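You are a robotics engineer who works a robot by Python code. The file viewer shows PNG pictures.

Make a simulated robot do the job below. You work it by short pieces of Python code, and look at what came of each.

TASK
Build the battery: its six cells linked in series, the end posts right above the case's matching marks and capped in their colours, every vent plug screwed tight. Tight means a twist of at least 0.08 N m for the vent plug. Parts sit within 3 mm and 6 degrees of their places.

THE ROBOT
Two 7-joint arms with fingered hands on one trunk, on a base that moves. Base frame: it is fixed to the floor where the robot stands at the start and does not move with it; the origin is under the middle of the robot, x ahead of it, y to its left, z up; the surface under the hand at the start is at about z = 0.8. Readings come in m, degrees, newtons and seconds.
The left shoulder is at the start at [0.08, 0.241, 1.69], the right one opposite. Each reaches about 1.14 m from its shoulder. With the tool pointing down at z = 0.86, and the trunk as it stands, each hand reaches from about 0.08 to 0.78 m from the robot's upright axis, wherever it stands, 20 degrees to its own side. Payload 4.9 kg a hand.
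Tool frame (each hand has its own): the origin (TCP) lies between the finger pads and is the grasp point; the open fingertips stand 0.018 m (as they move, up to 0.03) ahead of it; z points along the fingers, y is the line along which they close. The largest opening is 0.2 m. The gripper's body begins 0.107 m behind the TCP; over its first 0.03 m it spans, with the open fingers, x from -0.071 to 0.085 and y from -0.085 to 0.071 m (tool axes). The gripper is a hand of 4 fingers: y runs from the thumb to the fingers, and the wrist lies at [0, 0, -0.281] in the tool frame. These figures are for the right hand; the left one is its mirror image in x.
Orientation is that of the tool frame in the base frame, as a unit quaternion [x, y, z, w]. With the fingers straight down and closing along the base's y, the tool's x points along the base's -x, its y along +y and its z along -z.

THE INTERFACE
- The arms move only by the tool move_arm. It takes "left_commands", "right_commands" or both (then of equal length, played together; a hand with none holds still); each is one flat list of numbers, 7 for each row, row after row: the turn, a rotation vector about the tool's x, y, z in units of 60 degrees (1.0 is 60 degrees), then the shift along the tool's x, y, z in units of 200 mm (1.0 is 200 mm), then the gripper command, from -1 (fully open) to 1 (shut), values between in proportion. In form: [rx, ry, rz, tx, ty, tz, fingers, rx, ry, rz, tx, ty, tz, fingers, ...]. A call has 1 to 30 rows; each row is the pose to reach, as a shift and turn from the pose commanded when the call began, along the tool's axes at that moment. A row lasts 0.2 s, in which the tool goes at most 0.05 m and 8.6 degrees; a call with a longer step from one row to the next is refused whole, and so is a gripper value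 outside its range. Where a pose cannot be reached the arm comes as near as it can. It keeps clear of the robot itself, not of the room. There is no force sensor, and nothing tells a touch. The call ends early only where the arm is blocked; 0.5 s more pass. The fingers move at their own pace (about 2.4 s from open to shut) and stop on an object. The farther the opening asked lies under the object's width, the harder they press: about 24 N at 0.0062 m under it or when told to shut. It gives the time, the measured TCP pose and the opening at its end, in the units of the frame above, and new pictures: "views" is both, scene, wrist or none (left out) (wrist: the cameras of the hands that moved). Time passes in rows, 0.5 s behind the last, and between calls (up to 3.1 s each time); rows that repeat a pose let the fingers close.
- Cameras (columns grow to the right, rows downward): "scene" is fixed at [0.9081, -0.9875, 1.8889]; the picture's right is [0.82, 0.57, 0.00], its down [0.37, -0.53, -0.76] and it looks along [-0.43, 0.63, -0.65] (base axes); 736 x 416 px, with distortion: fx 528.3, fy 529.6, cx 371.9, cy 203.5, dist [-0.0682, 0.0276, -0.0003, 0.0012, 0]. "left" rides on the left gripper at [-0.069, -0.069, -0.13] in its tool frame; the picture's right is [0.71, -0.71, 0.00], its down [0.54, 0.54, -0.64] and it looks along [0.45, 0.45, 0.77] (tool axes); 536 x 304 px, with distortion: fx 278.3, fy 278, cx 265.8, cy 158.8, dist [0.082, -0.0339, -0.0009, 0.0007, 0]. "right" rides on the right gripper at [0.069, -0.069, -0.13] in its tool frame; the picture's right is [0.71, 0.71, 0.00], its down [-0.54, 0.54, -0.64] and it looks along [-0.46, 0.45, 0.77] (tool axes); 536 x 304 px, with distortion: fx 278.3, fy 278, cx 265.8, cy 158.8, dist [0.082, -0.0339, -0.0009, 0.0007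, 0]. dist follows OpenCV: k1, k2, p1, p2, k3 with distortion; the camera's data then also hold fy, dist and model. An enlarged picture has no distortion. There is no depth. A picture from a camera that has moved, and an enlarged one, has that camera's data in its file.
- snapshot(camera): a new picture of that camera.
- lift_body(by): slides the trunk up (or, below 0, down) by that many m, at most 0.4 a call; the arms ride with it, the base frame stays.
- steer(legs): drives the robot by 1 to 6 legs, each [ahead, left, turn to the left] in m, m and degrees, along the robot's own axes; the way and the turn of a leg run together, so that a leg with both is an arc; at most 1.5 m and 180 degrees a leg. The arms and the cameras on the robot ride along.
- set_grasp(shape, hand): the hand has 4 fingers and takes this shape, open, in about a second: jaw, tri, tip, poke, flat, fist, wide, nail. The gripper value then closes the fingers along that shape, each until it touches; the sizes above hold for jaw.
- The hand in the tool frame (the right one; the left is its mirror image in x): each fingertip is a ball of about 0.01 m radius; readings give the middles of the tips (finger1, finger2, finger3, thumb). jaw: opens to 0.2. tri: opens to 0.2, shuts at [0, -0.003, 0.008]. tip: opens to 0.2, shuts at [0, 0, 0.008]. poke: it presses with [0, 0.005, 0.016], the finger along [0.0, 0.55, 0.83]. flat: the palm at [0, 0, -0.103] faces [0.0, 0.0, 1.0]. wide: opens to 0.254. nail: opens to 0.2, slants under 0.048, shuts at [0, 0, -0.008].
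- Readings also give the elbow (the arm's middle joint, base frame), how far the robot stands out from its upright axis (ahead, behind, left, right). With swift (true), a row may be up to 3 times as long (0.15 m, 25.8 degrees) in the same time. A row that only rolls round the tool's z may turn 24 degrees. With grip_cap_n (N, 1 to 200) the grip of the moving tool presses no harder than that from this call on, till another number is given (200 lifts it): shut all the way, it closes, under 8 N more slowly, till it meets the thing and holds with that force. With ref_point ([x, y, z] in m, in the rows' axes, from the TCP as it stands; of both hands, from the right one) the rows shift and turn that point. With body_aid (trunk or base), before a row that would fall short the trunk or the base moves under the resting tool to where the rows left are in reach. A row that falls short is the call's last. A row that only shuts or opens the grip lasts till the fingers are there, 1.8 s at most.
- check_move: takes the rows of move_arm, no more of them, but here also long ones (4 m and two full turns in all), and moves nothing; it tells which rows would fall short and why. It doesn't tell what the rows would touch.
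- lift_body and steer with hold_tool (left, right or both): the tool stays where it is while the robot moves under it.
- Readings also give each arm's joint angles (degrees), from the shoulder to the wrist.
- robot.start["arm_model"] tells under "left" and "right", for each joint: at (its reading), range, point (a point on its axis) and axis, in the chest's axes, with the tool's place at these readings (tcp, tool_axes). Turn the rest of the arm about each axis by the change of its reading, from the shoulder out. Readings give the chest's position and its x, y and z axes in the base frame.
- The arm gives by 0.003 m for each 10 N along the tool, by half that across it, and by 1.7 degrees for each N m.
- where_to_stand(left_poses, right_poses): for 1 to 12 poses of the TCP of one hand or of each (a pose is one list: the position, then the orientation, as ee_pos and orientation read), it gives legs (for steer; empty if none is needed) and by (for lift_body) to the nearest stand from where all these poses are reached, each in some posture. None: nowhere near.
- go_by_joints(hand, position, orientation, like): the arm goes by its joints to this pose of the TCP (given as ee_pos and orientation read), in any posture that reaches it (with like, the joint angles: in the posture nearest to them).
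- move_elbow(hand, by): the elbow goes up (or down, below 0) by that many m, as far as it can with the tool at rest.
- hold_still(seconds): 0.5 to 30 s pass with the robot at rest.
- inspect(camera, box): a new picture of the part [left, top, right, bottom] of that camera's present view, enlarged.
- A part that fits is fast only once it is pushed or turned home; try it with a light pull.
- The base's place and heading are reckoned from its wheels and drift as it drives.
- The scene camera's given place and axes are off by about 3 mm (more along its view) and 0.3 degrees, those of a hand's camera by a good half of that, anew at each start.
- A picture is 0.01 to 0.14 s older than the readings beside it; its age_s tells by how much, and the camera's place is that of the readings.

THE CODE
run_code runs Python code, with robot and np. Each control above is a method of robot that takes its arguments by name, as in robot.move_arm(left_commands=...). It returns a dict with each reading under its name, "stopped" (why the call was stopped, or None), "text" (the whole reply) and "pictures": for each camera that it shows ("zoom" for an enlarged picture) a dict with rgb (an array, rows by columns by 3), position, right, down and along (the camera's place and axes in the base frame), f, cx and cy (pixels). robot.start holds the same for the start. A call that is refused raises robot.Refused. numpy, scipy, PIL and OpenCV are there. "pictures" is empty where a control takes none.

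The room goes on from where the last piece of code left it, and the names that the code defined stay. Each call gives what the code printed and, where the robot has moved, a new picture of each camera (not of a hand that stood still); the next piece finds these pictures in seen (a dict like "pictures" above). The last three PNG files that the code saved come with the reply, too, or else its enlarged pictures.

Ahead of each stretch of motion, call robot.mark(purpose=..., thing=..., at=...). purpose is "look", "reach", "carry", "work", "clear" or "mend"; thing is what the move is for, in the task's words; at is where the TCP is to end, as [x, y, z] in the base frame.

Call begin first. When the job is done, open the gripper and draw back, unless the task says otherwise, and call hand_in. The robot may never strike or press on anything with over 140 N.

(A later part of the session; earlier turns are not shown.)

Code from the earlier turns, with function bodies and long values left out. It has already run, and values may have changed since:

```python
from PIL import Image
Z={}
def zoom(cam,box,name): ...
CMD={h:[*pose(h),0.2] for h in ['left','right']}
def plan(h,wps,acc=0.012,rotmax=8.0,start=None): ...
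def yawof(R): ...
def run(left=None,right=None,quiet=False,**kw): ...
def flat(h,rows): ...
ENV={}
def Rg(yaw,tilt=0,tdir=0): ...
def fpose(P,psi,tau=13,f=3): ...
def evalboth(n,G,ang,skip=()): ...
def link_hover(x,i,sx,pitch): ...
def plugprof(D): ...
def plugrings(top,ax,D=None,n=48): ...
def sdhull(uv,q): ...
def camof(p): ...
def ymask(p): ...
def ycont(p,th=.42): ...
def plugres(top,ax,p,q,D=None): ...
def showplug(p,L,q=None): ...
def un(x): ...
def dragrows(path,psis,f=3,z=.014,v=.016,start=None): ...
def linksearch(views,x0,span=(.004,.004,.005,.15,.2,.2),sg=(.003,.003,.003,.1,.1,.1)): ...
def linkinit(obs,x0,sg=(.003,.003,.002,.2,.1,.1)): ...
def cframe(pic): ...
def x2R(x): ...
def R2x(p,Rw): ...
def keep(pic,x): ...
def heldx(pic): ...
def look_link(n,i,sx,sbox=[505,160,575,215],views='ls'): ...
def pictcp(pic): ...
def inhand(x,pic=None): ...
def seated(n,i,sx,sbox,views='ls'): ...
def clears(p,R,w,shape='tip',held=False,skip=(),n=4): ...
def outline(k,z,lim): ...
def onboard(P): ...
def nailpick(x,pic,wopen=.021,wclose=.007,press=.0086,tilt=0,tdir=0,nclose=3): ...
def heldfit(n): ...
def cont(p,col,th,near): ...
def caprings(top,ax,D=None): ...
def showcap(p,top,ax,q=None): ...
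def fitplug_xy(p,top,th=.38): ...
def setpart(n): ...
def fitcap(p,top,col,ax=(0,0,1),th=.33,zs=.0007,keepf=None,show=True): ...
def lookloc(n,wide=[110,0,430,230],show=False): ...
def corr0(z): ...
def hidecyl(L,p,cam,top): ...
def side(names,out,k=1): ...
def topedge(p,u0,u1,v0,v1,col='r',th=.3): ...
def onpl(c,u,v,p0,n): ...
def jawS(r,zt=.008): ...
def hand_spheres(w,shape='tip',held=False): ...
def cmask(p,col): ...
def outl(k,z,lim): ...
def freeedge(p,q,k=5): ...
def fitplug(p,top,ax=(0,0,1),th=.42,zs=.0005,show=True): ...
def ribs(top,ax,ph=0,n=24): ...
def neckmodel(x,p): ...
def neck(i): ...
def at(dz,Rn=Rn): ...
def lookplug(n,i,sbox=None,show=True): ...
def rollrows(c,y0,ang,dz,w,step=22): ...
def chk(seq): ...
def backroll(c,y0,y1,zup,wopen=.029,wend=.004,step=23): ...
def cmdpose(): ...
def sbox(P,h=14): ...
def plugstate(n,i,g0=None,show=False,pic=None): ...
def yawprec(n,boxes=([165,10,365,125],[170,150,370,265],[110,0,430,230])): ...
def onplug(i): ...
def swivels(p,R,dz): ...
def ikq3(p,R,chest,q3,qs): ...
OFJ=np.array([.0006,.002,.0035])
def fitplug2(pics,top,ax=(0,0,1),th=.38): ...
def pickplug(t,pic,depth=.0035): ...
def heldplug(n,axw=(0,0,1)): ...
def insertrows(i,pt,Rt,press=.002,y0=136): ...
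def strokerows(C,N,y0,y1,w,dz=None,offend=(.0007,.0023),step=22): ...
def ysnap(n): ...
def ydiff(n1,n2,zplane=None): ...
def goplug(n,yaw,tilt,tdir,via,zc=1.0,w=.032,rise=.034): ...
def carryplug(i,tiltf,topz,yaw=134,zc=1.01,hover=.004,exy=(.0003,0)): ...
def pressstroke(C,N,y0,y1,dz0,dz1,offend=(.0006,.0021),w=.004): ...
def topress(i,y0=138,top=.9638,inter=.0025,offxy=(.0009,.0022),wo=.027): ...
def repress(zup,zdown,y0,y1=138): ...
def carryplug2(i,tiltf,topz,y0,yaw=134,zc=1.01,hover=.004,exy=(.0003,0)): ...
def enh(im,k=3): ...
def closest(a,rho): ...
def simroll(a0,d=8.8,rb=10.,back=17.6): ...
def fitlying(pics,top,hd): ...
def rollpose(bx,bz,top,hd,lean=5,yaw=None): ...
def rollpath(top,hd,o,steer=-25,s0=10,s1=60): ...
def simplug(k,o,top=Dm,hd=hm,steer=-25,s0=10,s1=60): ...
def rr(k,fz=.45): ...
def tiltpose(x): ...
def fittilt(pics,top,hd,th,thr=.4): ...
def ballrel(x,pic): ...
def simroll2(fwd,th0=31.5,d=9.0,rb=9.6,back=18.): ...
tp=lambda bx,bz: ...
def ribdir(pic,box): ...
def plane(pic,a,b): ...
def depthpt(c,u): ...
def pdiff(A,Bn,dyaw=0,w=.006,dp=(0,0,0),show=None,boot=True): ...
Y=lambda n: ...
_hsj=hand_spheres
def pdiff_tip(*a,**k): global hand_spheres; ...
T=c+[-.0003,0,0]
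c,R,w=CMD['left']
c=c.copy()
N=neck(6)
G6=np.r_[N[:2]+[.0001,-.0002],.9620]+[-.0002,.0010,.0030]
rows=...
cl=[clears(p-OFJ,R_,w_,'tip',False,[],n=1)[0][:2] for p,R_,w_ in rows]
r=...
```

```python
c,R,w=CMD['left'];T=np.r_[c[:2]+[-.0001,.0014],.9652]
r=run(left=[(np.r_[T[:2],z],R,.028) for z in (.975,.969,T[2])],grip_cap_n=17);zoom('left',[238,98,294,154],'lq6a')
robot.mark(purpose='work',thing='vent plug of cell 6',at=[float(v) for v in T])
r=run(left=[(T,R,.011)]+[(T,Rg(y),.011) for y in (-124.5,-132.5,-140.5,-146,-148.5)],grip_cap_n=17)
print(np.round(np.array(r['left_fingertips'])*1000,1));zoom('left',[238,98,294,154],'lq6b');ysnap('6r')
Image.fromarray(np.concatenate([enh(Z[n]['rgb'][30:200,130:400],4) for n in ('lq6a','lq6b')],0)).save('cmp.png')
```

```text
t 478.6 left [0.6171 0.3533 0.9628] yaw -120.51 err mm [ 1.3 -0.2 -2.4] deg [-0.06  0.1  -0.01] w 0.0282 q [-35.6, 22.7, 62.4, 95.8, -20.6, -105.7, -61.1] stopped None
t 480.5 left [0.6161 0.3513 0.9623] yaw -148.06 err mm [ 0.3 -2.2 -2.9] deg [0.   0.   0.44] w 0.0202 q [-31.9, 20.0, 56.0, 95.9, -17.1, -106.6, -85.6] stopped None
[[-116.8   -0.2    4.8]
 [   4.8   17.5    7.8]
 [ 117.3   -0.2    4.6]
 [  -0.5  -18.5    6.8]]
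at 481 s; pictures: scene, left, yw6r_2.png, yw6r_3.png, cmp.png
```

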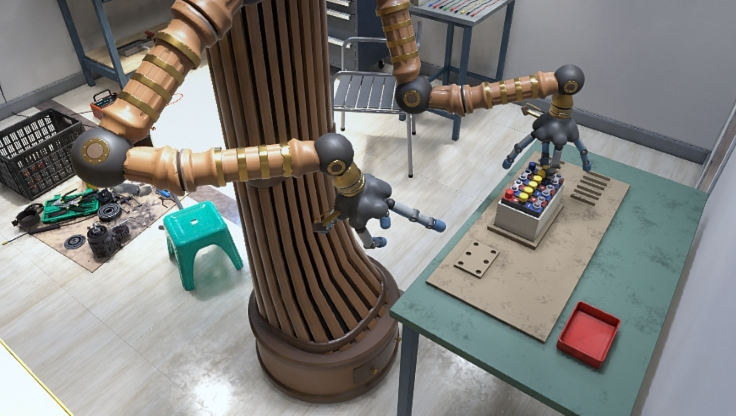

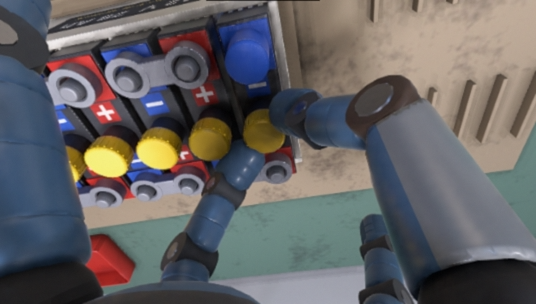

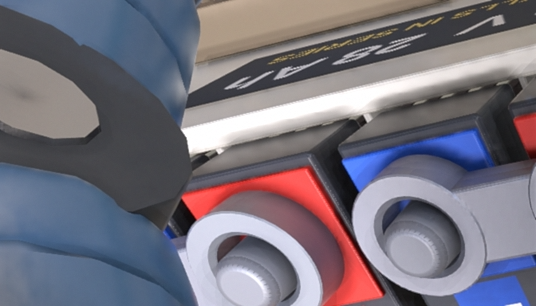

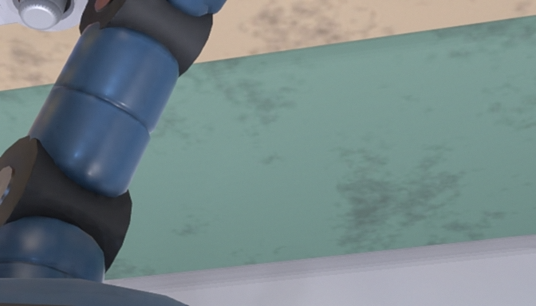

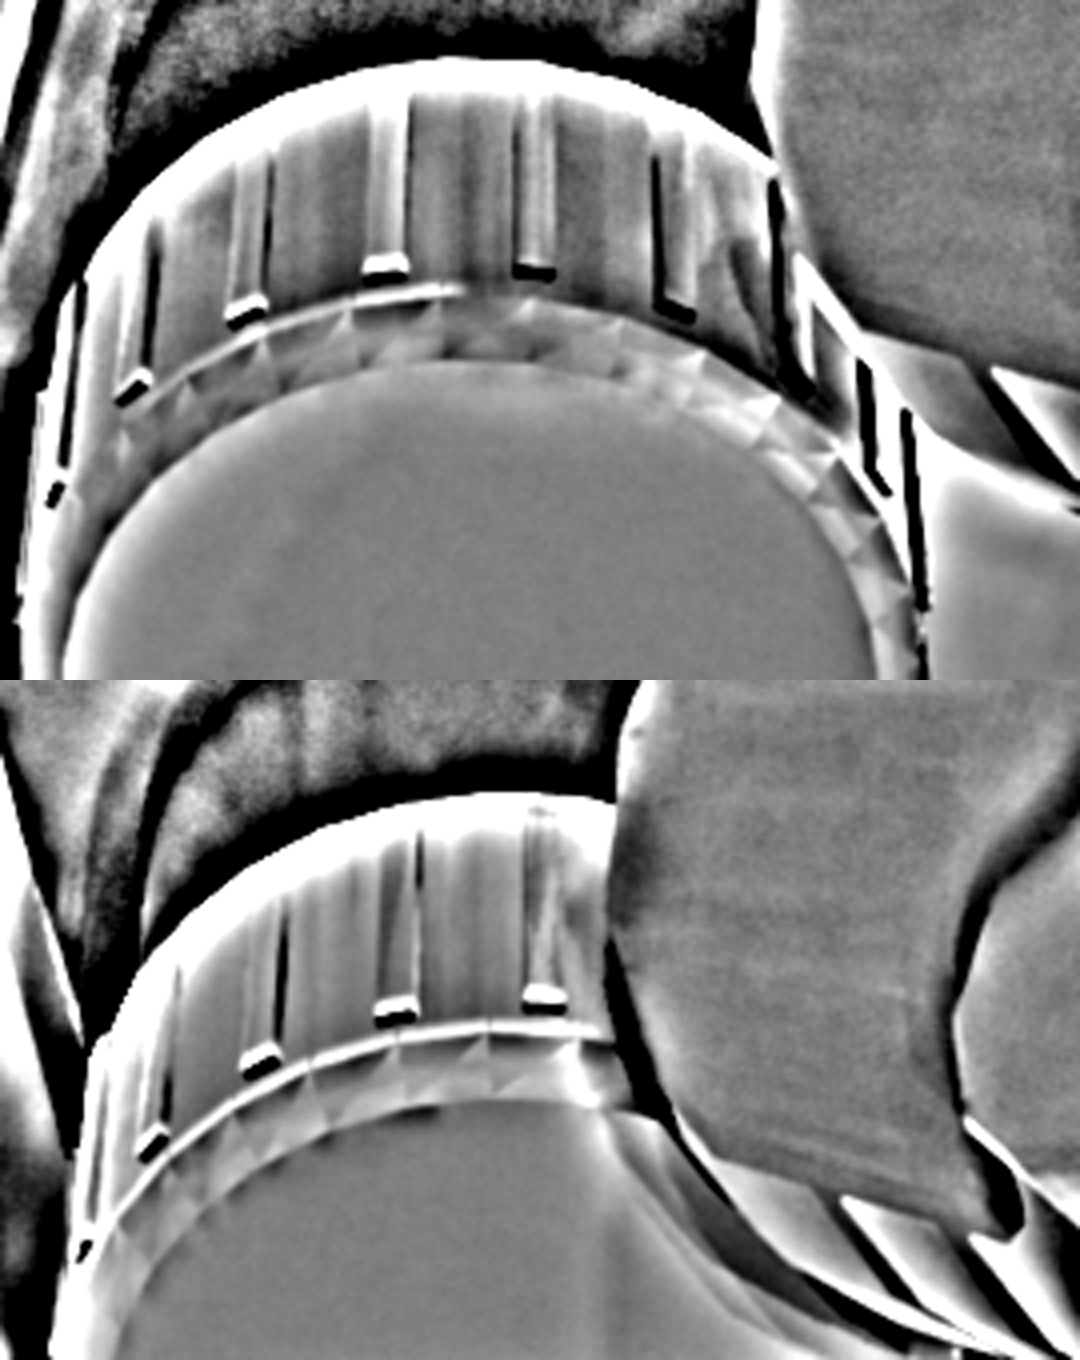

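```python
c,R,w=CMD['left'];c=c.copy()
robot.mark(purpose='clear',thing='vent plug of cell 6',at=[float(v) for v in c+[0,0,.025]])
r=run(left=[(c,R,.030),(c,R,.030)]);ysnap('6s');pdiff_tip(Y('6s'),Y('6r'),0,w=.03,dp=(-.001,-.001,0));print(np.round(np.array(r['left_fingertips'])*1000,1))
for h in (False,True):
    S,tag=hand_spheres(.02,'tip',h);m=np.array([t[:2]=='f1' for t in tag]);print(h,S[m][-1].round(4),S[m][-7].round(4))
def cl_tip(p,R,w,f,skip):
    A,tag=hand_spheres(w,'tip',False);B_,_=hand_spheres(w,'tip',True);S=A+(B_-A)*f;X=p+R.apply(S[:,:3]);o=[]
    for k,g in ENV.items():
        if k in skip: continue
        d=g(X)-S[:,3];j=d.argmin();o.append((round(float(d[j])*1000,1),k,str(tag[j])))
    return sorted(o)[:2]
for i,ys in ((2,(-104,-108,-116,-124,-130)),(1,(-48,-52,-60,-68,-72))):
    for y,w_,f in zip(ys,(.028,.018,.018,.018,.018),(0,.4,.7,.85,1)): print(i,y,cl_tip(np.r_[neck(i)[:2],.9625],Rg(y),w_,f,[f'plug{i}',f'neck{i}']))
```

```text
t 482.0 left [0.6169 0.3517 0.9636] yaw -148.31 err mm [ 1.1 -1.8 -1.6] deg [0.   0.   0.19] w 0.0292 q [-31.9, 20.1, 55.9, 95.9, -17.3, -106.6, -85.7] stopped None
yw6s_0 -> yw6r_0 n 242 {0.8135: 48, 0.92: 48, 0.957: 4, 0.938: 142} rot [-0.09  0.11  0.12] shift [-0.6 -0.4 -0.7] med 0.23 extra yaw 0.12 +- 0.01
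[[-142.1   -0.9  -10.3]
 [   1.9   25.1    7.4]
 [ 142.3    0.9  -10.6]
 [   0.1  -23.8    7.6]]
False [-0.146  0.    -0.013  0.01 ] [-0.1212  0.     -0.0394  0.012 ]
True [-0.115   0.      0.0065  0.01  ] [-0.0987  0.     -0.0252  0.012 ]
2 -104 [(3.7, 'on_L1', 'f2s2'), (3.9, 'post2+1', 'f2s2')]
2 -108 [(7.1, 'on_L1', 'f2s2'), (7.4, 'on_L2', 'f4s2')]
2 -116 [(6.7, 'plug3', 'f4s2'), (6.9, 'plug1', 'f2s2')]
2 -124 [(3.6, 'plug3', 'f4s2'), (3.8, 'plug1', 'f2s2')]
2 -130 [(1.3, 'plug3', 'f4s2'), (1.5, 'plug1', 'f2s2')]
1 -48 [(0.8, 'plug2', 'f2s2'), (6.4, 'neck2', 'f2s2')]
1 -52 [(1.7, 'plug2', 'f2s2'), (6.9, 'capR', 'f4s2')]
1 -60 [(4.2, 'capR', 'f4s2'), (4.8, 'plug2', 'f2s2')]
1 -68 [(2.0, 'capR', 'f4s2'), (2.7, 'post4-1', 'f3s2')]
1 -72 [(-0.5, 'post4-1', 'f3s2'), (1.1, 'capR', 'f4s2')]
at 482 s; pictures: scene, left, yw6s_1.png, yw6s_2.png, yw6s_3.png
```

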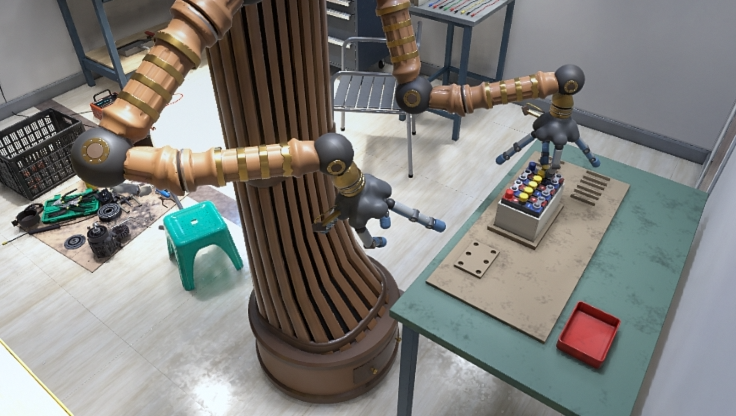

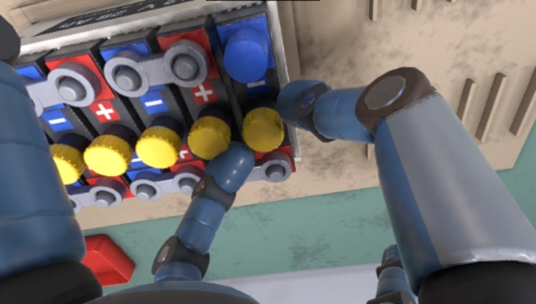

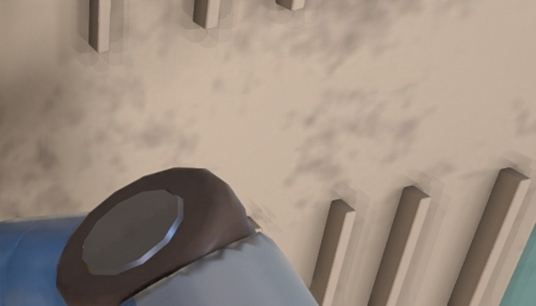

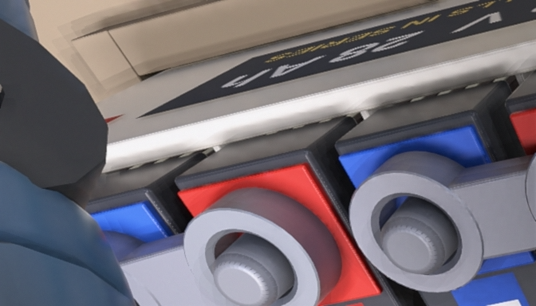

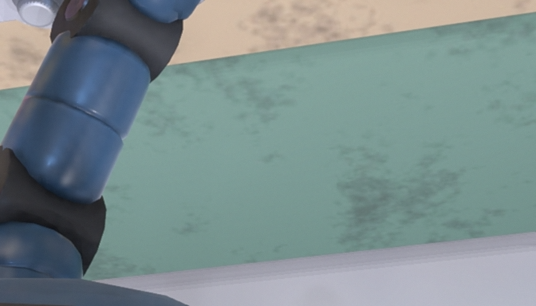

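```python
r=run(left=[(c+[0,0,.005],R,.030),(c+[0,0,.014],R,.030)]);ysnap('6t');pdiff_tip(Y('6t'),Y('6r'),0,w=.03,dp=(-.001,-.001,-.014));pdiff_tip(Y('6t'),Y('6s'),0,w=.03,dp=(0,0,-.014));print(np.round(np.array(r['left_fingertips'])*1000,1))
N=neck(2);G2=np.r_[N[:2],.9622]+[.0002,.0010,.0030];c=CMD['left'][0].copy()
rows=plan('left',[dict(p=c+[0,-.004,.018],v=.02,b=.010),dict(p=G2+[0,0,.032],R=Rg(-103),v=.04,b=.016,w=.029),dict(p=G2+[0,0,.014],v=.015)],rotmax=8)
cl=[clears(p-OFJ,R_,w_,'tip',False,[],n=1)[0][:2] for p,R_,w_ in rows];print(cl)
if min(cl)[0]>2:
    robot.mark(purpose='reach',thing='vent plug of cell 2',at=[float(v) for v in G2])
    r=run(left=rows)
    print(np.round(np.array(r['left_fingertips'])*1000,1))
    zoom('left',[215,80,325,190],'lp2t');t2=fitplug('lp2t',np.r_[N[:2],.9573],zs=.00005)
```

```text
t 482.9 left [0.6166 0.3535 0.9787] yaw -148.31 err mm [ 0.8  0.  -0.5] deg [ 0.14 -0.08  0.19] w 0.0288 q [-31.4, 20.6, 55.3, 97.4, -17.7, -108.5, -86.3] stopped None
yw6t_0 -> yw6r_0 n 187 {0.92: 42, 0.938: 105, 0.8135: 35, 0.957: 5} rot [-0.1   0.3   0.13] shift [  0.2  -0.9 -15.9] med 0.47 extra yaw 0.13 +- 0.02
yw6t_0 -> yw6s_0 n 197 {0.92: 43, 0.938: 109, 0.8135: 39, 0.957: 6} rot [-0.03  0.23 -0.  ] shift [  0.8  -0.5 -15.1] med 0.42 extra yaw -0.0 +- 0.01
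[[-145.     0.2  -11.5]
 [  -1.4   24.8    7.8]
 [ 145.     0.5  -12.1]
 [   0.1  -23.8    7.6]]
[(12.9, 'plug5'), (18.4, 'plug5'), (20.0, 'plug6'), (19.2, 'plug4'), (19.8, 'plug4'), (20.5, 'plug3'), (20.8, 'plug3'), (20.0, 'plug2'), (12.8, 'plug2'), (5.9, 'plug2')]
t 485.6 left [0.6132 0.2206 0.9774] yaw -102.91 err mm [ 0.2  0.  -1.8] deg [ 0.29 -0.36  0.09] w 0.0288 q [-55.1, 23.0, 68.0, 100.2, -22.4, -107.5, -31.4] stopped None
[[-146.4    0.5  -13.4]
 [   0.6   24.5    8.7]
 [ 146.8   -0.4  -13. ]
 [   0.1  -23.8    7.6]]
plug [0.6143 0.2217 0.9573] rel [  0.2   0.8 -20.3] tool [ 0.7 -0.1 20.3] pictcp-cmd [1.3 1.5 1. ] n 151 med 0.38
at 486 s; pictures: scene, left, yw6t_2.png, yw6t_3.png, lp2t.png
```

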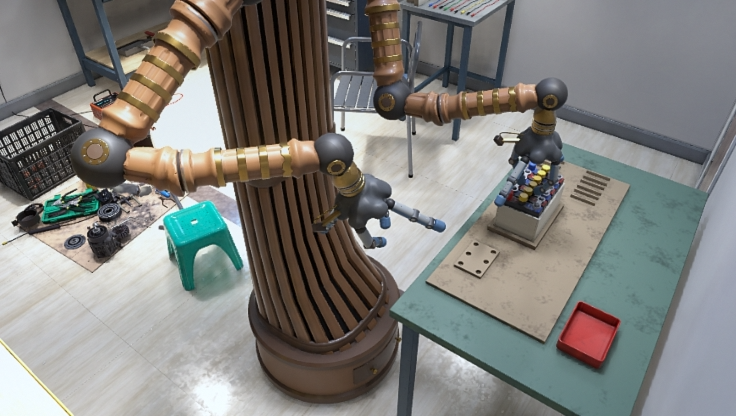

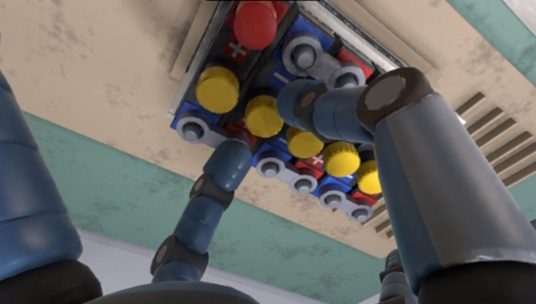

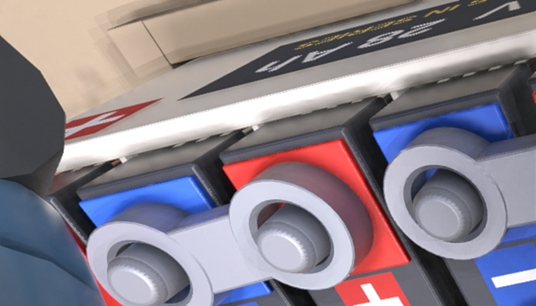

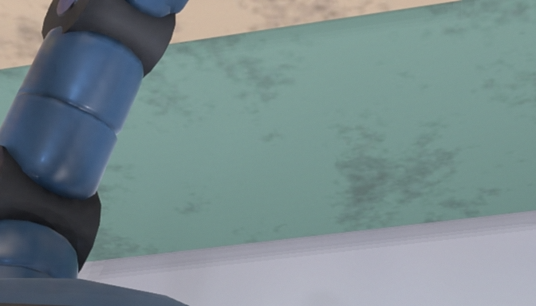

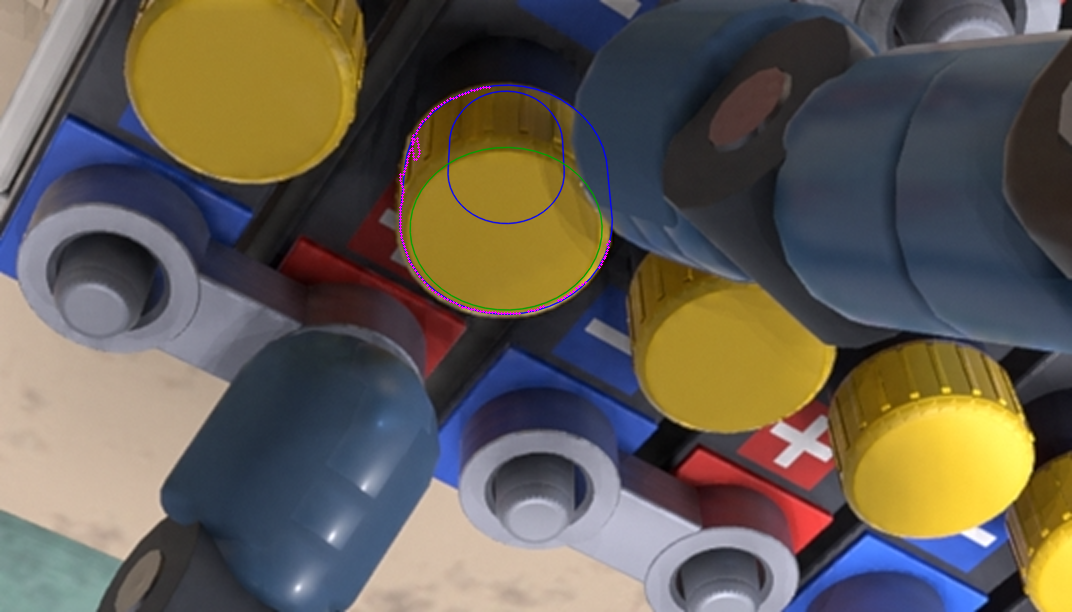

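```python
c,R,w=CMD['left'];T=np.r_[c[:2]+[0,.0002],.9646]
r=run(left=[(np.r_[T[:2],z],R,.029) for z in (.975,.9685,T[2])],grip_cap_n=24);zoom('left',[238,98,294,154],'lq2a')
robot.mark(purpose='work',thing='vent plug of cell 2',at=[float(v) for v in T])
r=run(left=[(T,R,.008)]+[(T,Rg(y),.008) for y in (-107,-115,-123,-129,-132)],grip_cap_n=24)
print(np.round(np.array(r['left_fingertips'])*1000,1));zoom('left',[238,98,294,154],'lq2b');ysnap('2r')
Image.fromarray(np.concatenate([enh(Z[n]['rgb'][30:200,130:400],4) for n in ('lq2a','lq2b')],0)).save('cmp.png')
```

```text
t 486.4 left [0.6136 0.2212 0.962 ] yaw -102.91 err mm [ 0.6  0.4 -2.6] deg [ 0.3  -0.2   0.09] w 0.0288 q [-55.1, 22.4, 68.2, 98.5, -21.7, -105.6, -30.8] stopped None
t 488.5 left [0.6121 0.2174 0.9607] yaw -131.74 err mm [-0.9 -3.4 -3.9] deg [0.06 0.15 0.26] w 0.0215 q [-50.9, 19.2, 61.0, 98.2, -17.5, -107.1, -55.7] stopped None
[[-116.2    0.5    6.3]
 [   6.8   19.     5.8]
 [ 116.2    0.5    6.1]
 [  -0.6  -17.7    7.1]]
at 489 s; pictures: scene, left, yw2r_2.png, yw2r_3.png, cmp.png
```

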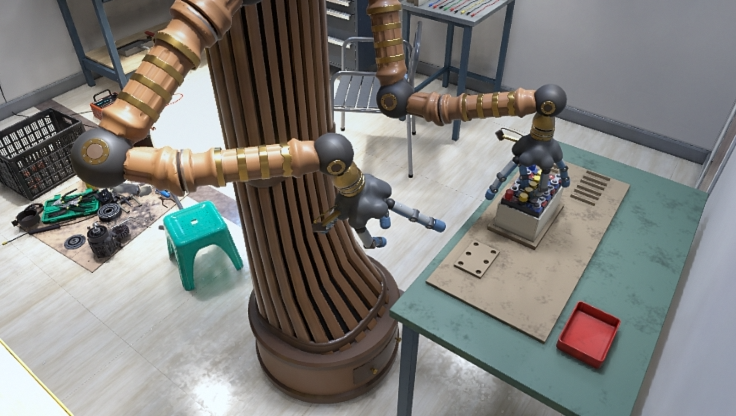

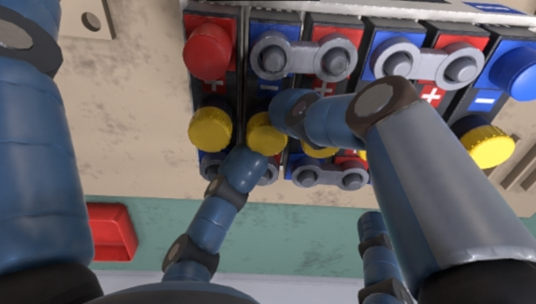

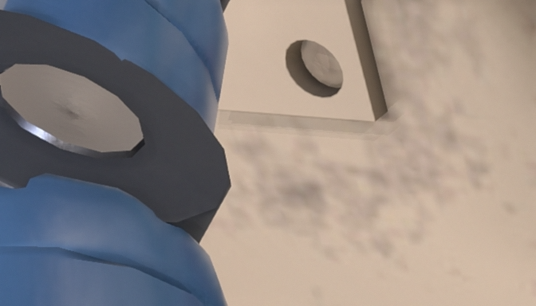

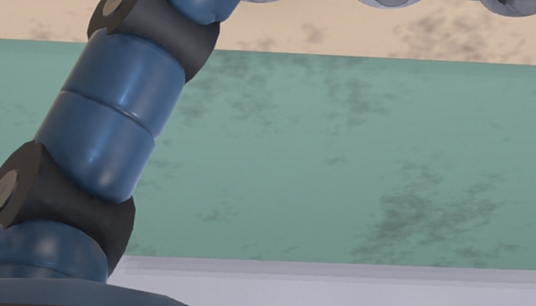

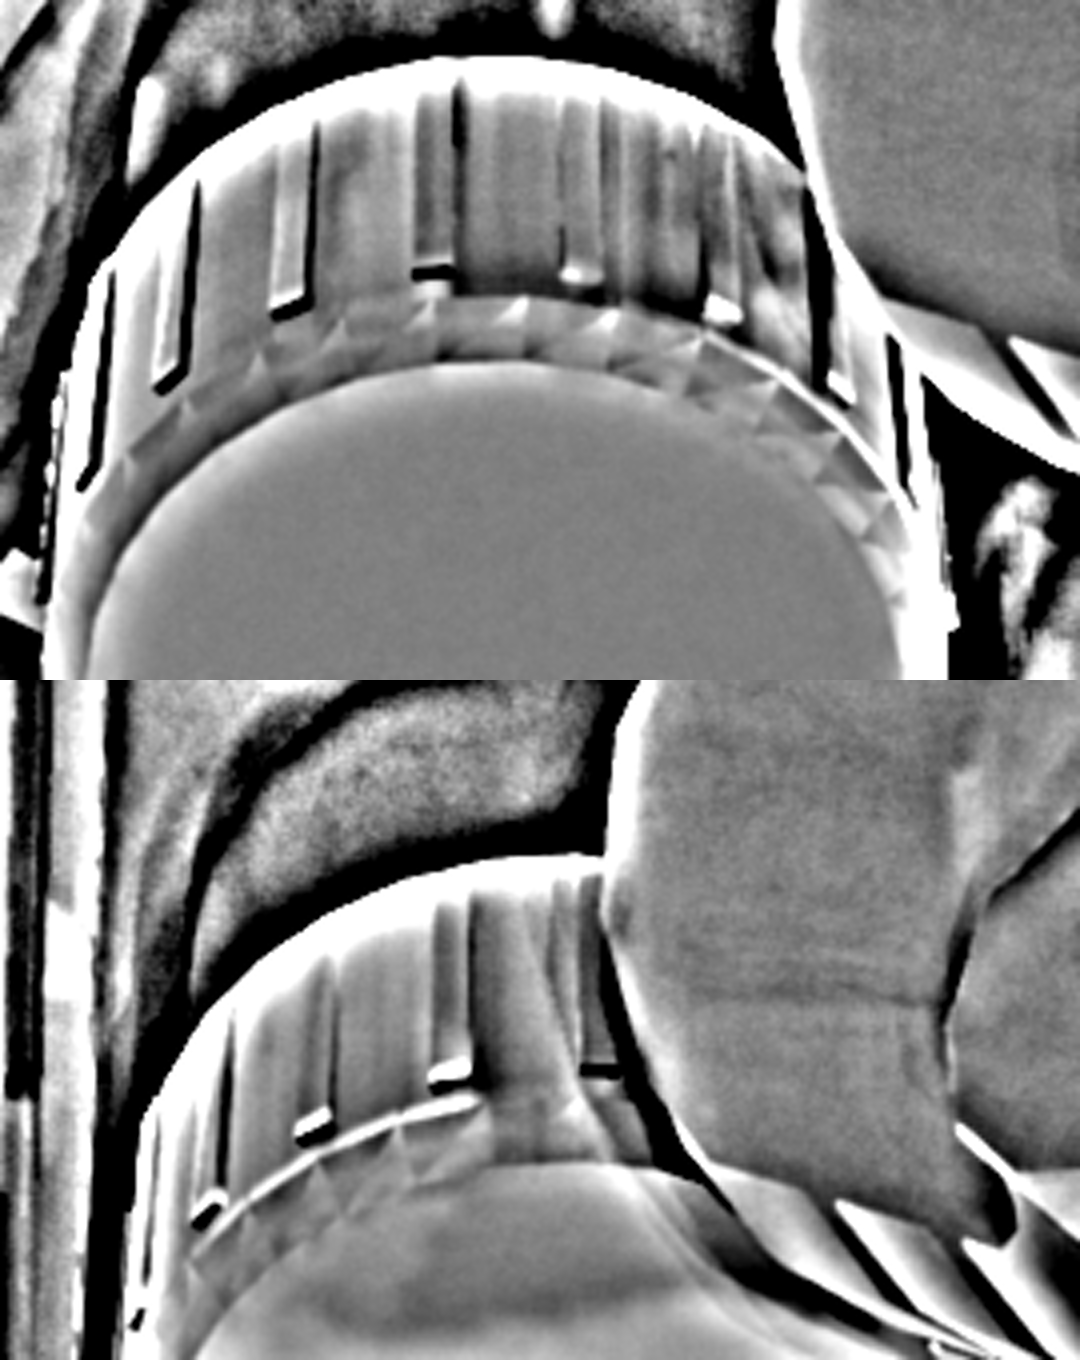

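```python
c,R,w=CMD['left'];c=c.copy()
robot.mark(purpose='clear',thing='vent plug of cell 2',at=[float(v) for v in c+[0,0,.025]])
r=run(left=[(c,R,.029),(c+[0,0,.004],R,.029)]);ysnap('2s');pdiff_tip(Y('2s'),Y('2r'),0,w=.03,dp=(-.001,-.002,-.004));print(np.round(np.array(r['left_fingertips'])*1000,1))
N=neck(1);G1=np.r_[N[:2],.9625]+[.0002,.0012,.0030];c=CMD['left'][0].copy()
rows=plan('left',[dict(p=c+[0,0,.026],R=Rg(-122),v=.02,b=.012),dict(p=G1+[0,0,.030],R=Rg(-52),v=.03,b=.012,w=.028),dict(p=G1+[0,0,.015],R=Rg(-49),v=.015)],rotmax=16)
cl=[cl_tip(p-OFJ,R_,w_,.3 if k<3 else 0,[])[0][:2] for k,(p,R_,w_) in enumerate(rows)];print(cl)
if min(cl)[0]>1:
    robot.mark(purpose='reach',thing='vent plug of cell 1',at=[float(v) for v in G1])
    r=run(left=rows,swift=True)
    print(np.round(np.array(r['left_fingertips'])*1000,1))
    zoom('left',[215,80,325,190],'lp1t');t1=fitplug('lp1t',np.r_[N[:2],.9573],zs=.00005)
```

```text
t 490.2 left [0.6143 0.2189 0.9663] yaw -131.95 err mm [ 1.3 -1.9 -2.3] deg [0.1  0.05 0.05] w 0.029 q [-50.8, 19.3, 60.8, 98.8, -17.6, -107.5, -56.0] stopped None
yw2s_0 -> yw2r_0 n 289 {0.92: 93, 0.938: 192, 0.8135: 4} rot [0.02 0.26 0.24] shift [-1.1  0.1 -4.9] med 0.33 extra yaw 0.24 +- 0.01
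[[-133.9    0.1   -2.9]
 [   2.3   22.8    7.1]
 [ 134.1   -0.1   -4. ]
 [  -0.4  -22.9    7.8]]
[(7.5, 'plug2'), (16.2, 'plug2'), (18.7, 'plug2'), (20.8, 'plug1'), (18.6, 'plug1'), (18.1, 'plug1'), (13.5, 'plug1'), (6.0, 'plug1')]
t 492.3 left [0.6118 0.1868 0.9786] yaw -49.03 err mm [-0.8 -1.3 -1.9] deg [-0.05 -0.1  -0.03] w 0.0287 q [-63.5, 32.3, 81.1, 100.0, -32.6, -103.0, 16.6] stopped None
[[-145.7    0.1  -13.6]
 [   0.    23.3    8.2]
 [ 139.9    0.    -8.9]
 [   0.1  -24.5    8.1]]
plug [0.6124 0.1897 0.9573] rel [  0.6   1.5 -21.5] tool [ 0.8  1.4 21.5] pictcp-cmd [-0.6  1.4  0.9] n 252 med 0.84
at 492 s; pictures: scene, left, yw2s_2.png, yw2s_3.png, lp1t.png
```

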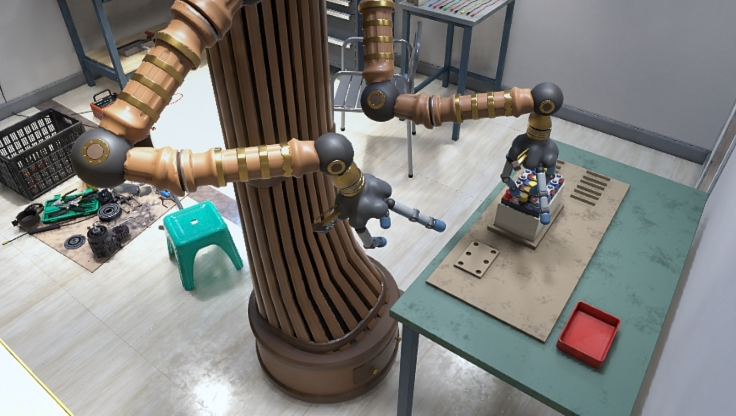

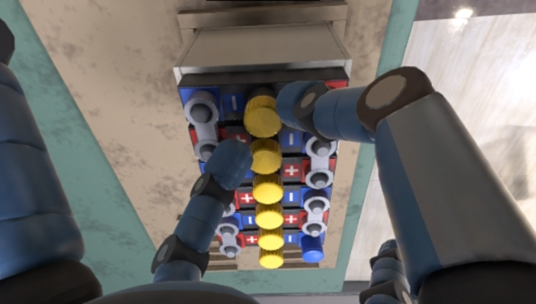

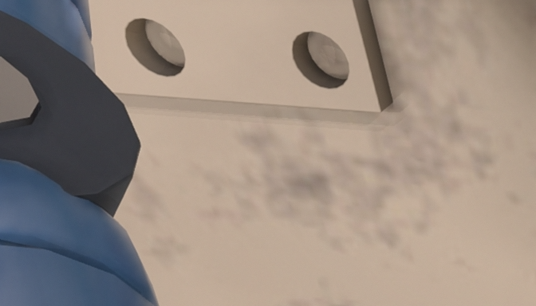

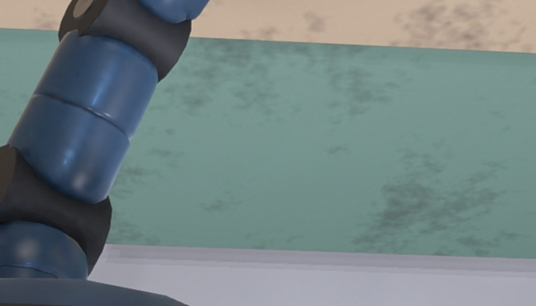

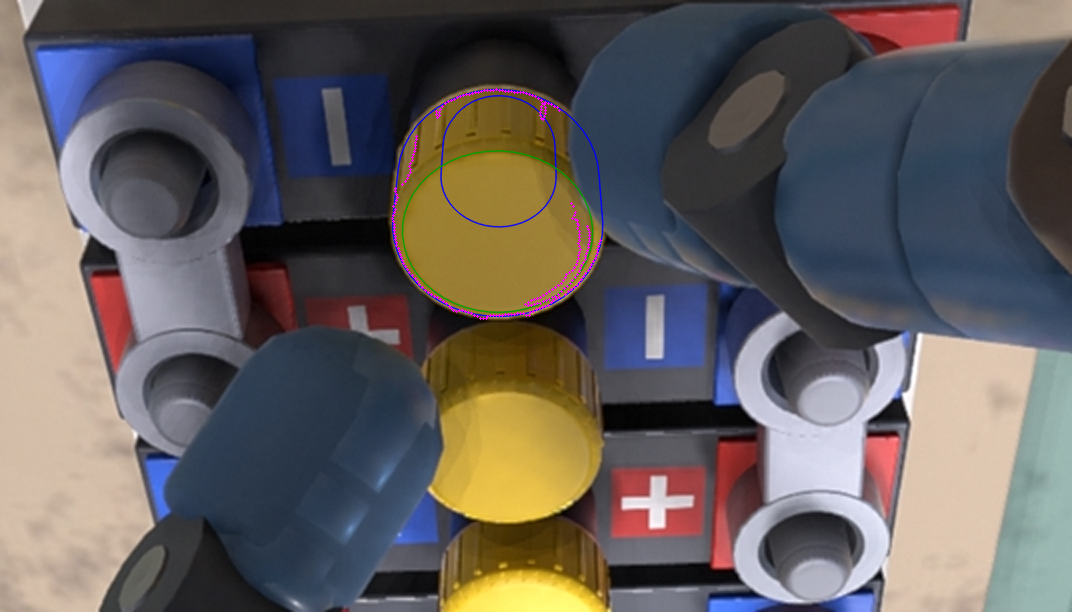

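```python
c,R,w=CMD['left'];T=np.r_[c[:2]+[.0007,.0010],.9653]
r=run(left=[(np.r_[T[:2],z],Rg(-47.5),.028) for z in (.976,.9695,T[2])],grip_cap_n=24);zoom('left',[238,98,294,154],'lq1a')
robot.mark(purpose='work',thing='vent plug of cell 1',at=[float(v) for v in T])
r=run(left=[(T,Rg(-47.5),.008)]+[(T,Rg(y),.008) for y in (-51,-59,-66,-71,-73.5)],grip_cap_n=24)
print(np.round(np.array(r['left_fingertips'])*1000,1));zoom('left',[238,98,294,154],'lq1b');ysnap('1r')
Image.fromarray(np.concatenate([enh(Z[n]['rgb'][30:200,130:400],4) for n in ('lq1a','lq1b')],0)).save('cmp.png')
```

```text
t 493.4 left [0.6146 0.189  0.9616] yaw -47.65 err mm [ 1.3 -0.1 -3.7] deg [ 0.15  0.06 -0.15] w 0.0287 q [-63.3, 32.0, 81.7, 97.9, -32.2, -101.0, 18.4] stopped None
t 495.7 left [0.6157 0.1851 0.9604] yaw -73.17 err mm [ 2.4 -4.  -4.9] deg [-0.07 -0.09  0.33] w 0.0159 q [-61.8, 27.4, 75.9, 98.0, -27.0, -103.3, -2.5] stopped None
[[-116.     0.2    5.9]
 [   4.4   18.7    8.3]
 [ 124.4   -0.5    3.8]
 [   0.   -18.     8.2]]
at 496 s; pictures: scene, left, yw1r_2.png, yw1r_3.png, cmp.png
```

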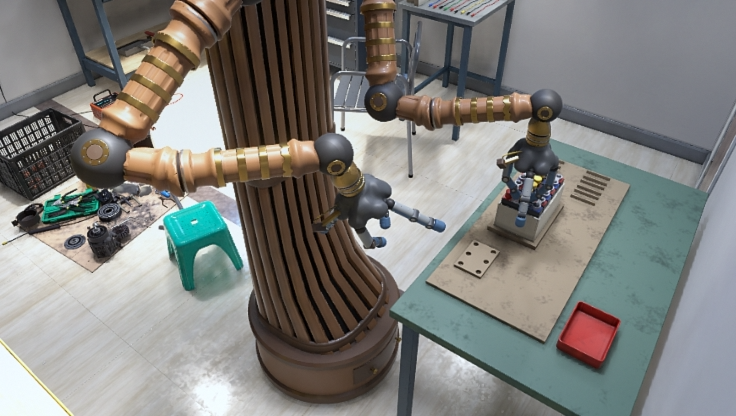

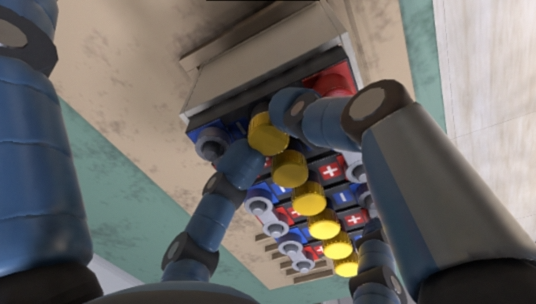

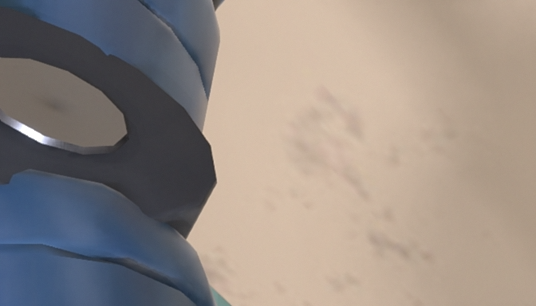

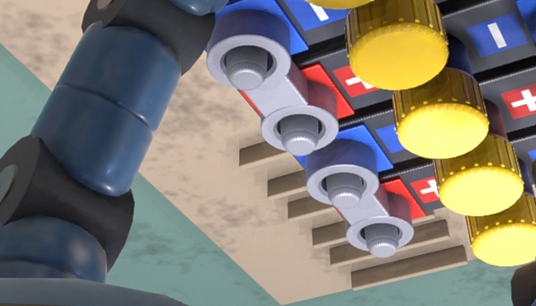

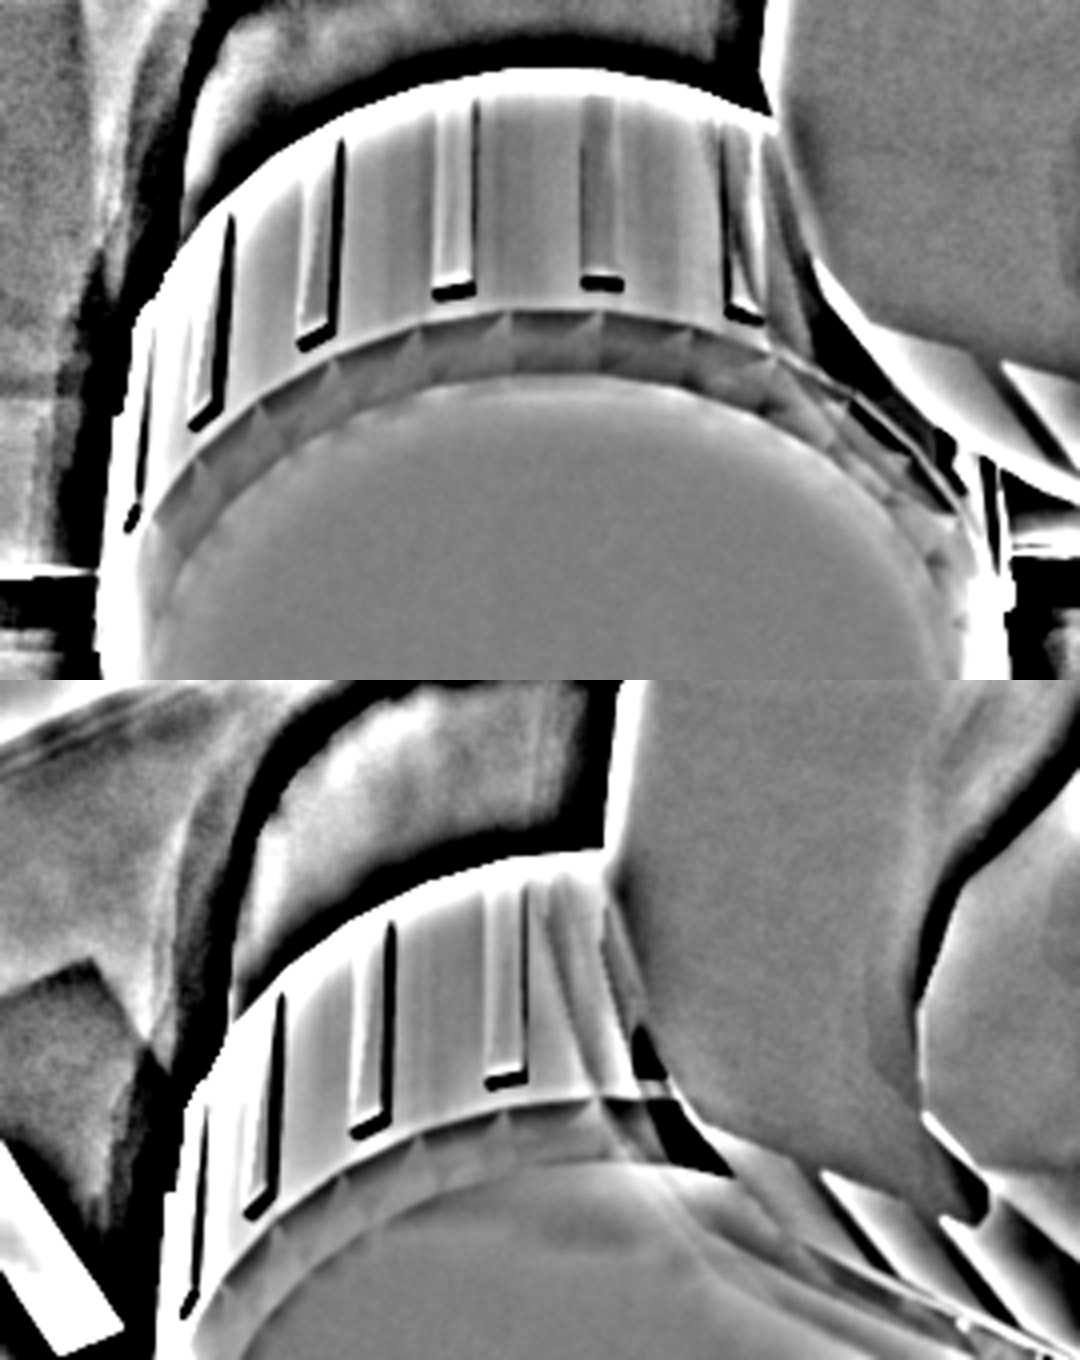

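```python
c,R,w=CMD['left'];c=c.copy()
r=run(left=[(c,R,.027),(c+[0,0,.003],R,.027)]);ysnap('1s');pdiff_tip(Y('1s'),Y('1r'),0,w=.03,dp=(.001,-.002,-.003));print(np.round(np.array(r['left_fingertips'])*1000,1))
zoom('left',[238,98,294,154],'lq1c');zoom('left',[300,150,460,300],'lf3');side(['lq1b','lq1c'],'cmp0',1.5)
```

```text
t 497.2 left [0.6157 0.1877 0.9643] yaw -73.42 err mm [ 2.4 -1.4 -4. ] deg [ 0.21 -0.3   0.08] w 0.027 q [-61.6, 27.4, 75.6, 98.3, -27.3, -103.6, -2.8] stopped None
yw1s_0 -> yw1r_0 n 93 {0.8135: 8, 0.938: 68, 0.92: 5, 0.957: 12} rot [0.01 0.25 0.48] shift [-0.7 -3.7 -2.8] med 0.56 extra yaw 0.48 +- 0.03
[[-141.8   -0.3   -9.8]
 [   1.1   22.8    8.5]
 [ 140.3    0.1   -7.9]
 [   0.1  -22.7    7.9]]
at 497 s; pictures: scene, left, lq1c.png, lf3.png, cmp0.png
```

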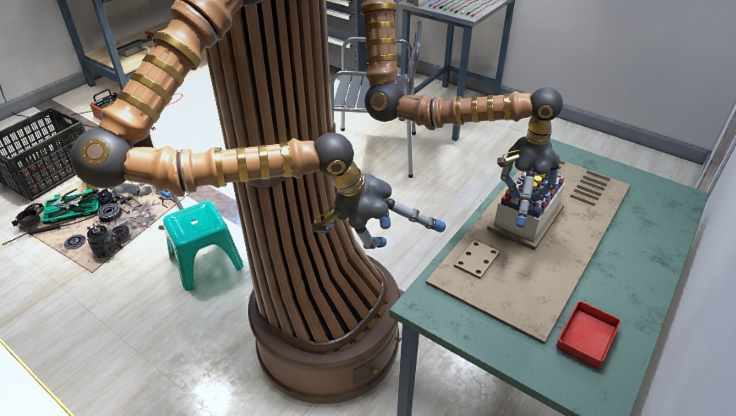

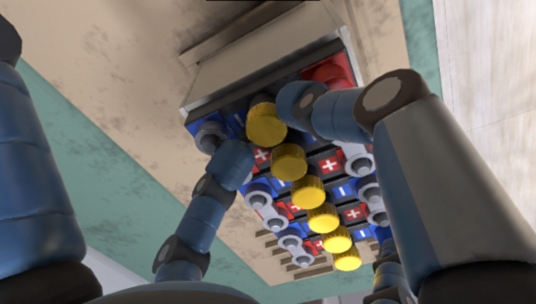

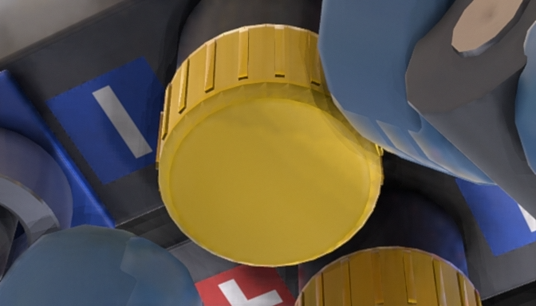

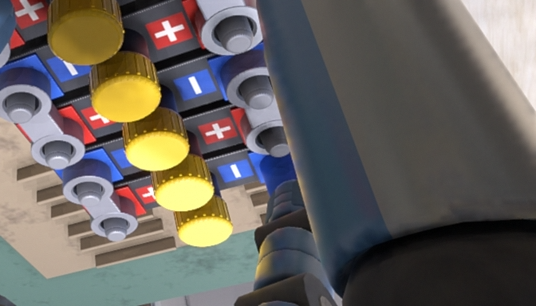

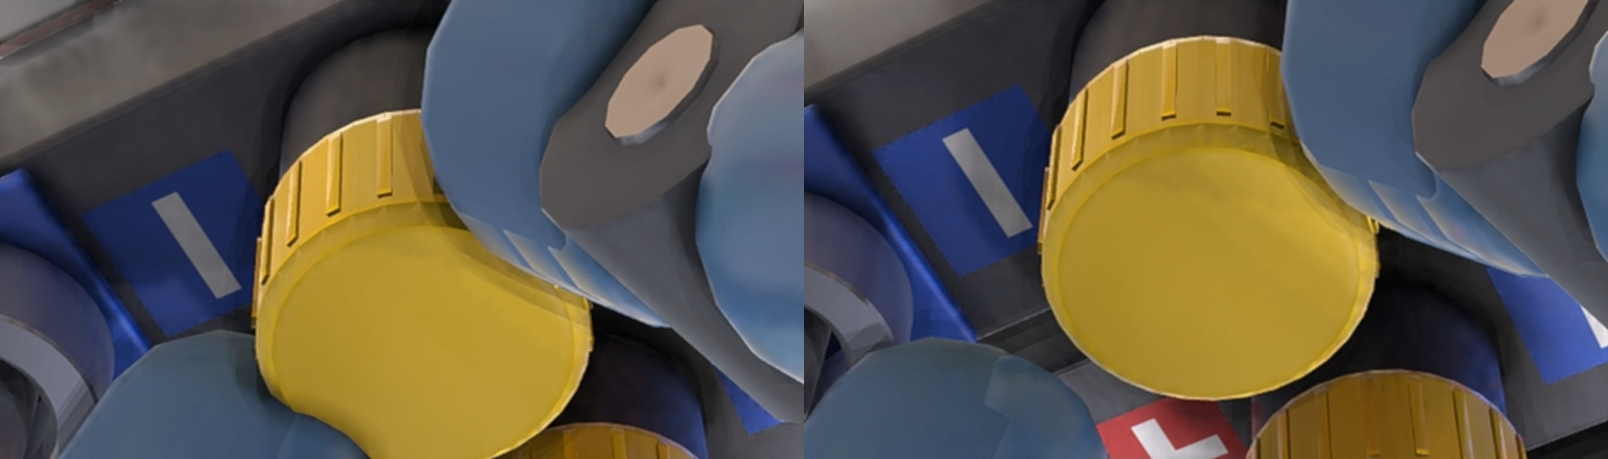

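```python
print(CMD['left'], yawof(CMD['left'][1]))
print([neck(i) for i in range(1,7)])
```

```text
[array([0.6133, 0.1891, 0.9683]), Rotation.from_matrix(array([[-0.284 ,  0.9588,  0.    ],
                            [ 0.9588,  0.284 ,  0.    ],
                            [ 0.    ,  0.    , -1.    ]])), 0.027] -73.5
[array([0.6124, 0.1869, 0.9445]), array([0.6128, 0.2196, 0.9445]), array([0.6128, 0.2521, 0.9445]), array([0.6138, 0.2849, 0.9445]), array([0.6149, 0.3193, 0.9445]), array([0.616 , 0.3513, 0.9445])]
at 497 s; pictures: none, as the robot has not moved
```

```python
print(list(ENV.keys()))
T6=np.array([0.6158,0.3535,0.9652])
p0=CMD['left'][0]
wps=[dict(p=[p0[0],p0[1],T6[2]+.032],w=.027,v=.02,b=.008),
     dict(p=T6+[0,0,.032],R=Rg(-120.5),w=.028,v=.04,b=.008),
     dict(p=T6+[0,0,.014],v=.012)]
rows=plan('left',wps)
print(len(rows))
for p,R,w in rows:
    print(p.round(4),round(yawof(R),1),round(w,4),clears(p-np.array(OFJ),R,w,'tip',False,(),2))
print(robot.check_move(left_commands=flat('left',rows))['text'])
```

```text
['case', 'heads', 'frame', 'plate', 'railsN', 'railsF', 'tray', 'neck1', 'post1-1', 'post1+1', 'neck2', 'post2-1', 'post2+1', 'neck3', 'post3-1', 'post3+1', 'neck4', 'post4-1', 'post4+1', 'neck5', 'post5-1', 'post5+1', 'neck6', 'post6-1', 'post6+1', 'on_L3', 'on_L1', 'on_L5', 'on_L4', 'on_L2', 'capR', 'capB', 'plug5', 'plug3', 'plug1', 'plug2', 'plug6', 'plug4']
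11
[0.6133 0.1891 0.9812] -73.5 0.027 [(6.5, 'plug1', 'f4s2'), (9.2, 'capR', 'f4s2')]
[0.6134 0.193  0.9965] -74.4 0.027 [(19.4, 'plug1', 'f4s2'), (22.8, 'capR', 'f4s2')]
[0.6136 0.211  0.9972] -79.8 0.0271 [(20.8, 'plug2', 'f2s2'), (22.8, 'plug1', 'f4s2')]
[0.614  0.2363 0.9972] -87.0 0.0273 [(21.8, 'plug2', 'f4s2'), (23.1, 'plug3', 'f2s2')]
[0.6144 0.2627 0.9972] -94.5 0.0274 [(21.0, 'plug3', 'f4s2'), (24.8, 'plug4', 'f4s2')]
[0.6148 0.2891 0.9972] -102.1 0.0276 [(20.6, 'plug4', 'f2s2'), (26.9, 'plug5', 'f4s2')]
[0.6152 0.3154 0.9972] -109.6 0.0278 [(20.0, 'plug5', 'f4s2'), (24.0, 'plug4', 'f2s2')]
[0.6155 0.3368 0.9972] -115.7 0.0279 [(20.2, 'plug5', 'f2s2'), (20.4, 'plug6', 'f4s2')]
[0.6157 0.3499 0.9963] -119.7 0.028 [(19.6, 'plug6', 'f4s2'), (21.3, 'plug5', 'f2s2')]
[0.6158 0.3535 0.9878] -120.5 0.028 [(11.9, 'plug6', 'f2s2'), (15.6, 'plug5', 'f2s2')]
[0.6158 0.3535 0.9792] -120.5 0.028 [(5.1, 'plug6', 'f2s2'), (9.0, 'capB', 'f4s2')]
every row is in reach
left fingertips at the last pose, as now bent (base frame): [[0.544, 0.23, 0.986], [0.637, 0.342, 0.969], [0.688, 0.473, 0.985], [0.597, 0.364, 0.968]]
at 497 s; pictures: scene
```

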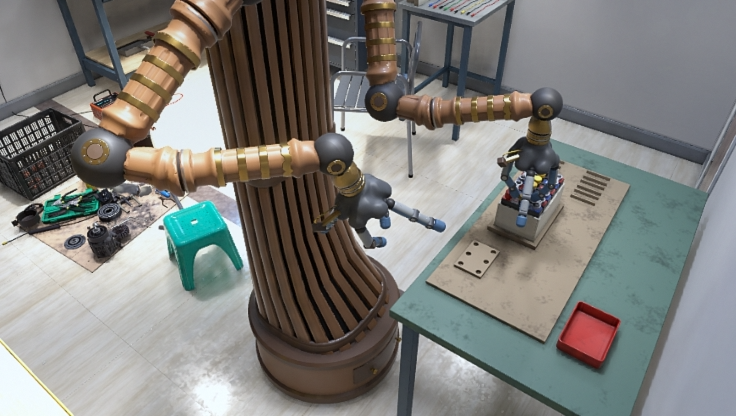

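```python
robot.mark(purpose='reach',thing='vent plug of cell 6',at=[float(v) for v in T6])
r=run(left=rows)
zoom('left',[215,80,325,190],'lp6h')
print(PLUG if 'PLUG' in globals() else None)
x=fitplug('lp6h',neck(6)+[0,0,.0245],zs=.003)
```

```text
t 499.8 left [0.6169 0.3522 0.9763] yaw -120.67 err mm [ 1.1 -1.3 -2.9] deg [-0.06  0.1  -0.17] w 0.0279 q [-34.9, 22.6, 60.9, 97.3, -20.4, -107.5, -61.2] stopped None
None
plug [0.6185 0.3533 0.9553] rel [  1.6   0.2 -19.8] tool [ 1.   1.3 19.8] pictcp-cmd [ 1.3  0.8 -1.4] n 141 med 0.27
at 500 s; pictures: scene, left, lp6h.png
```

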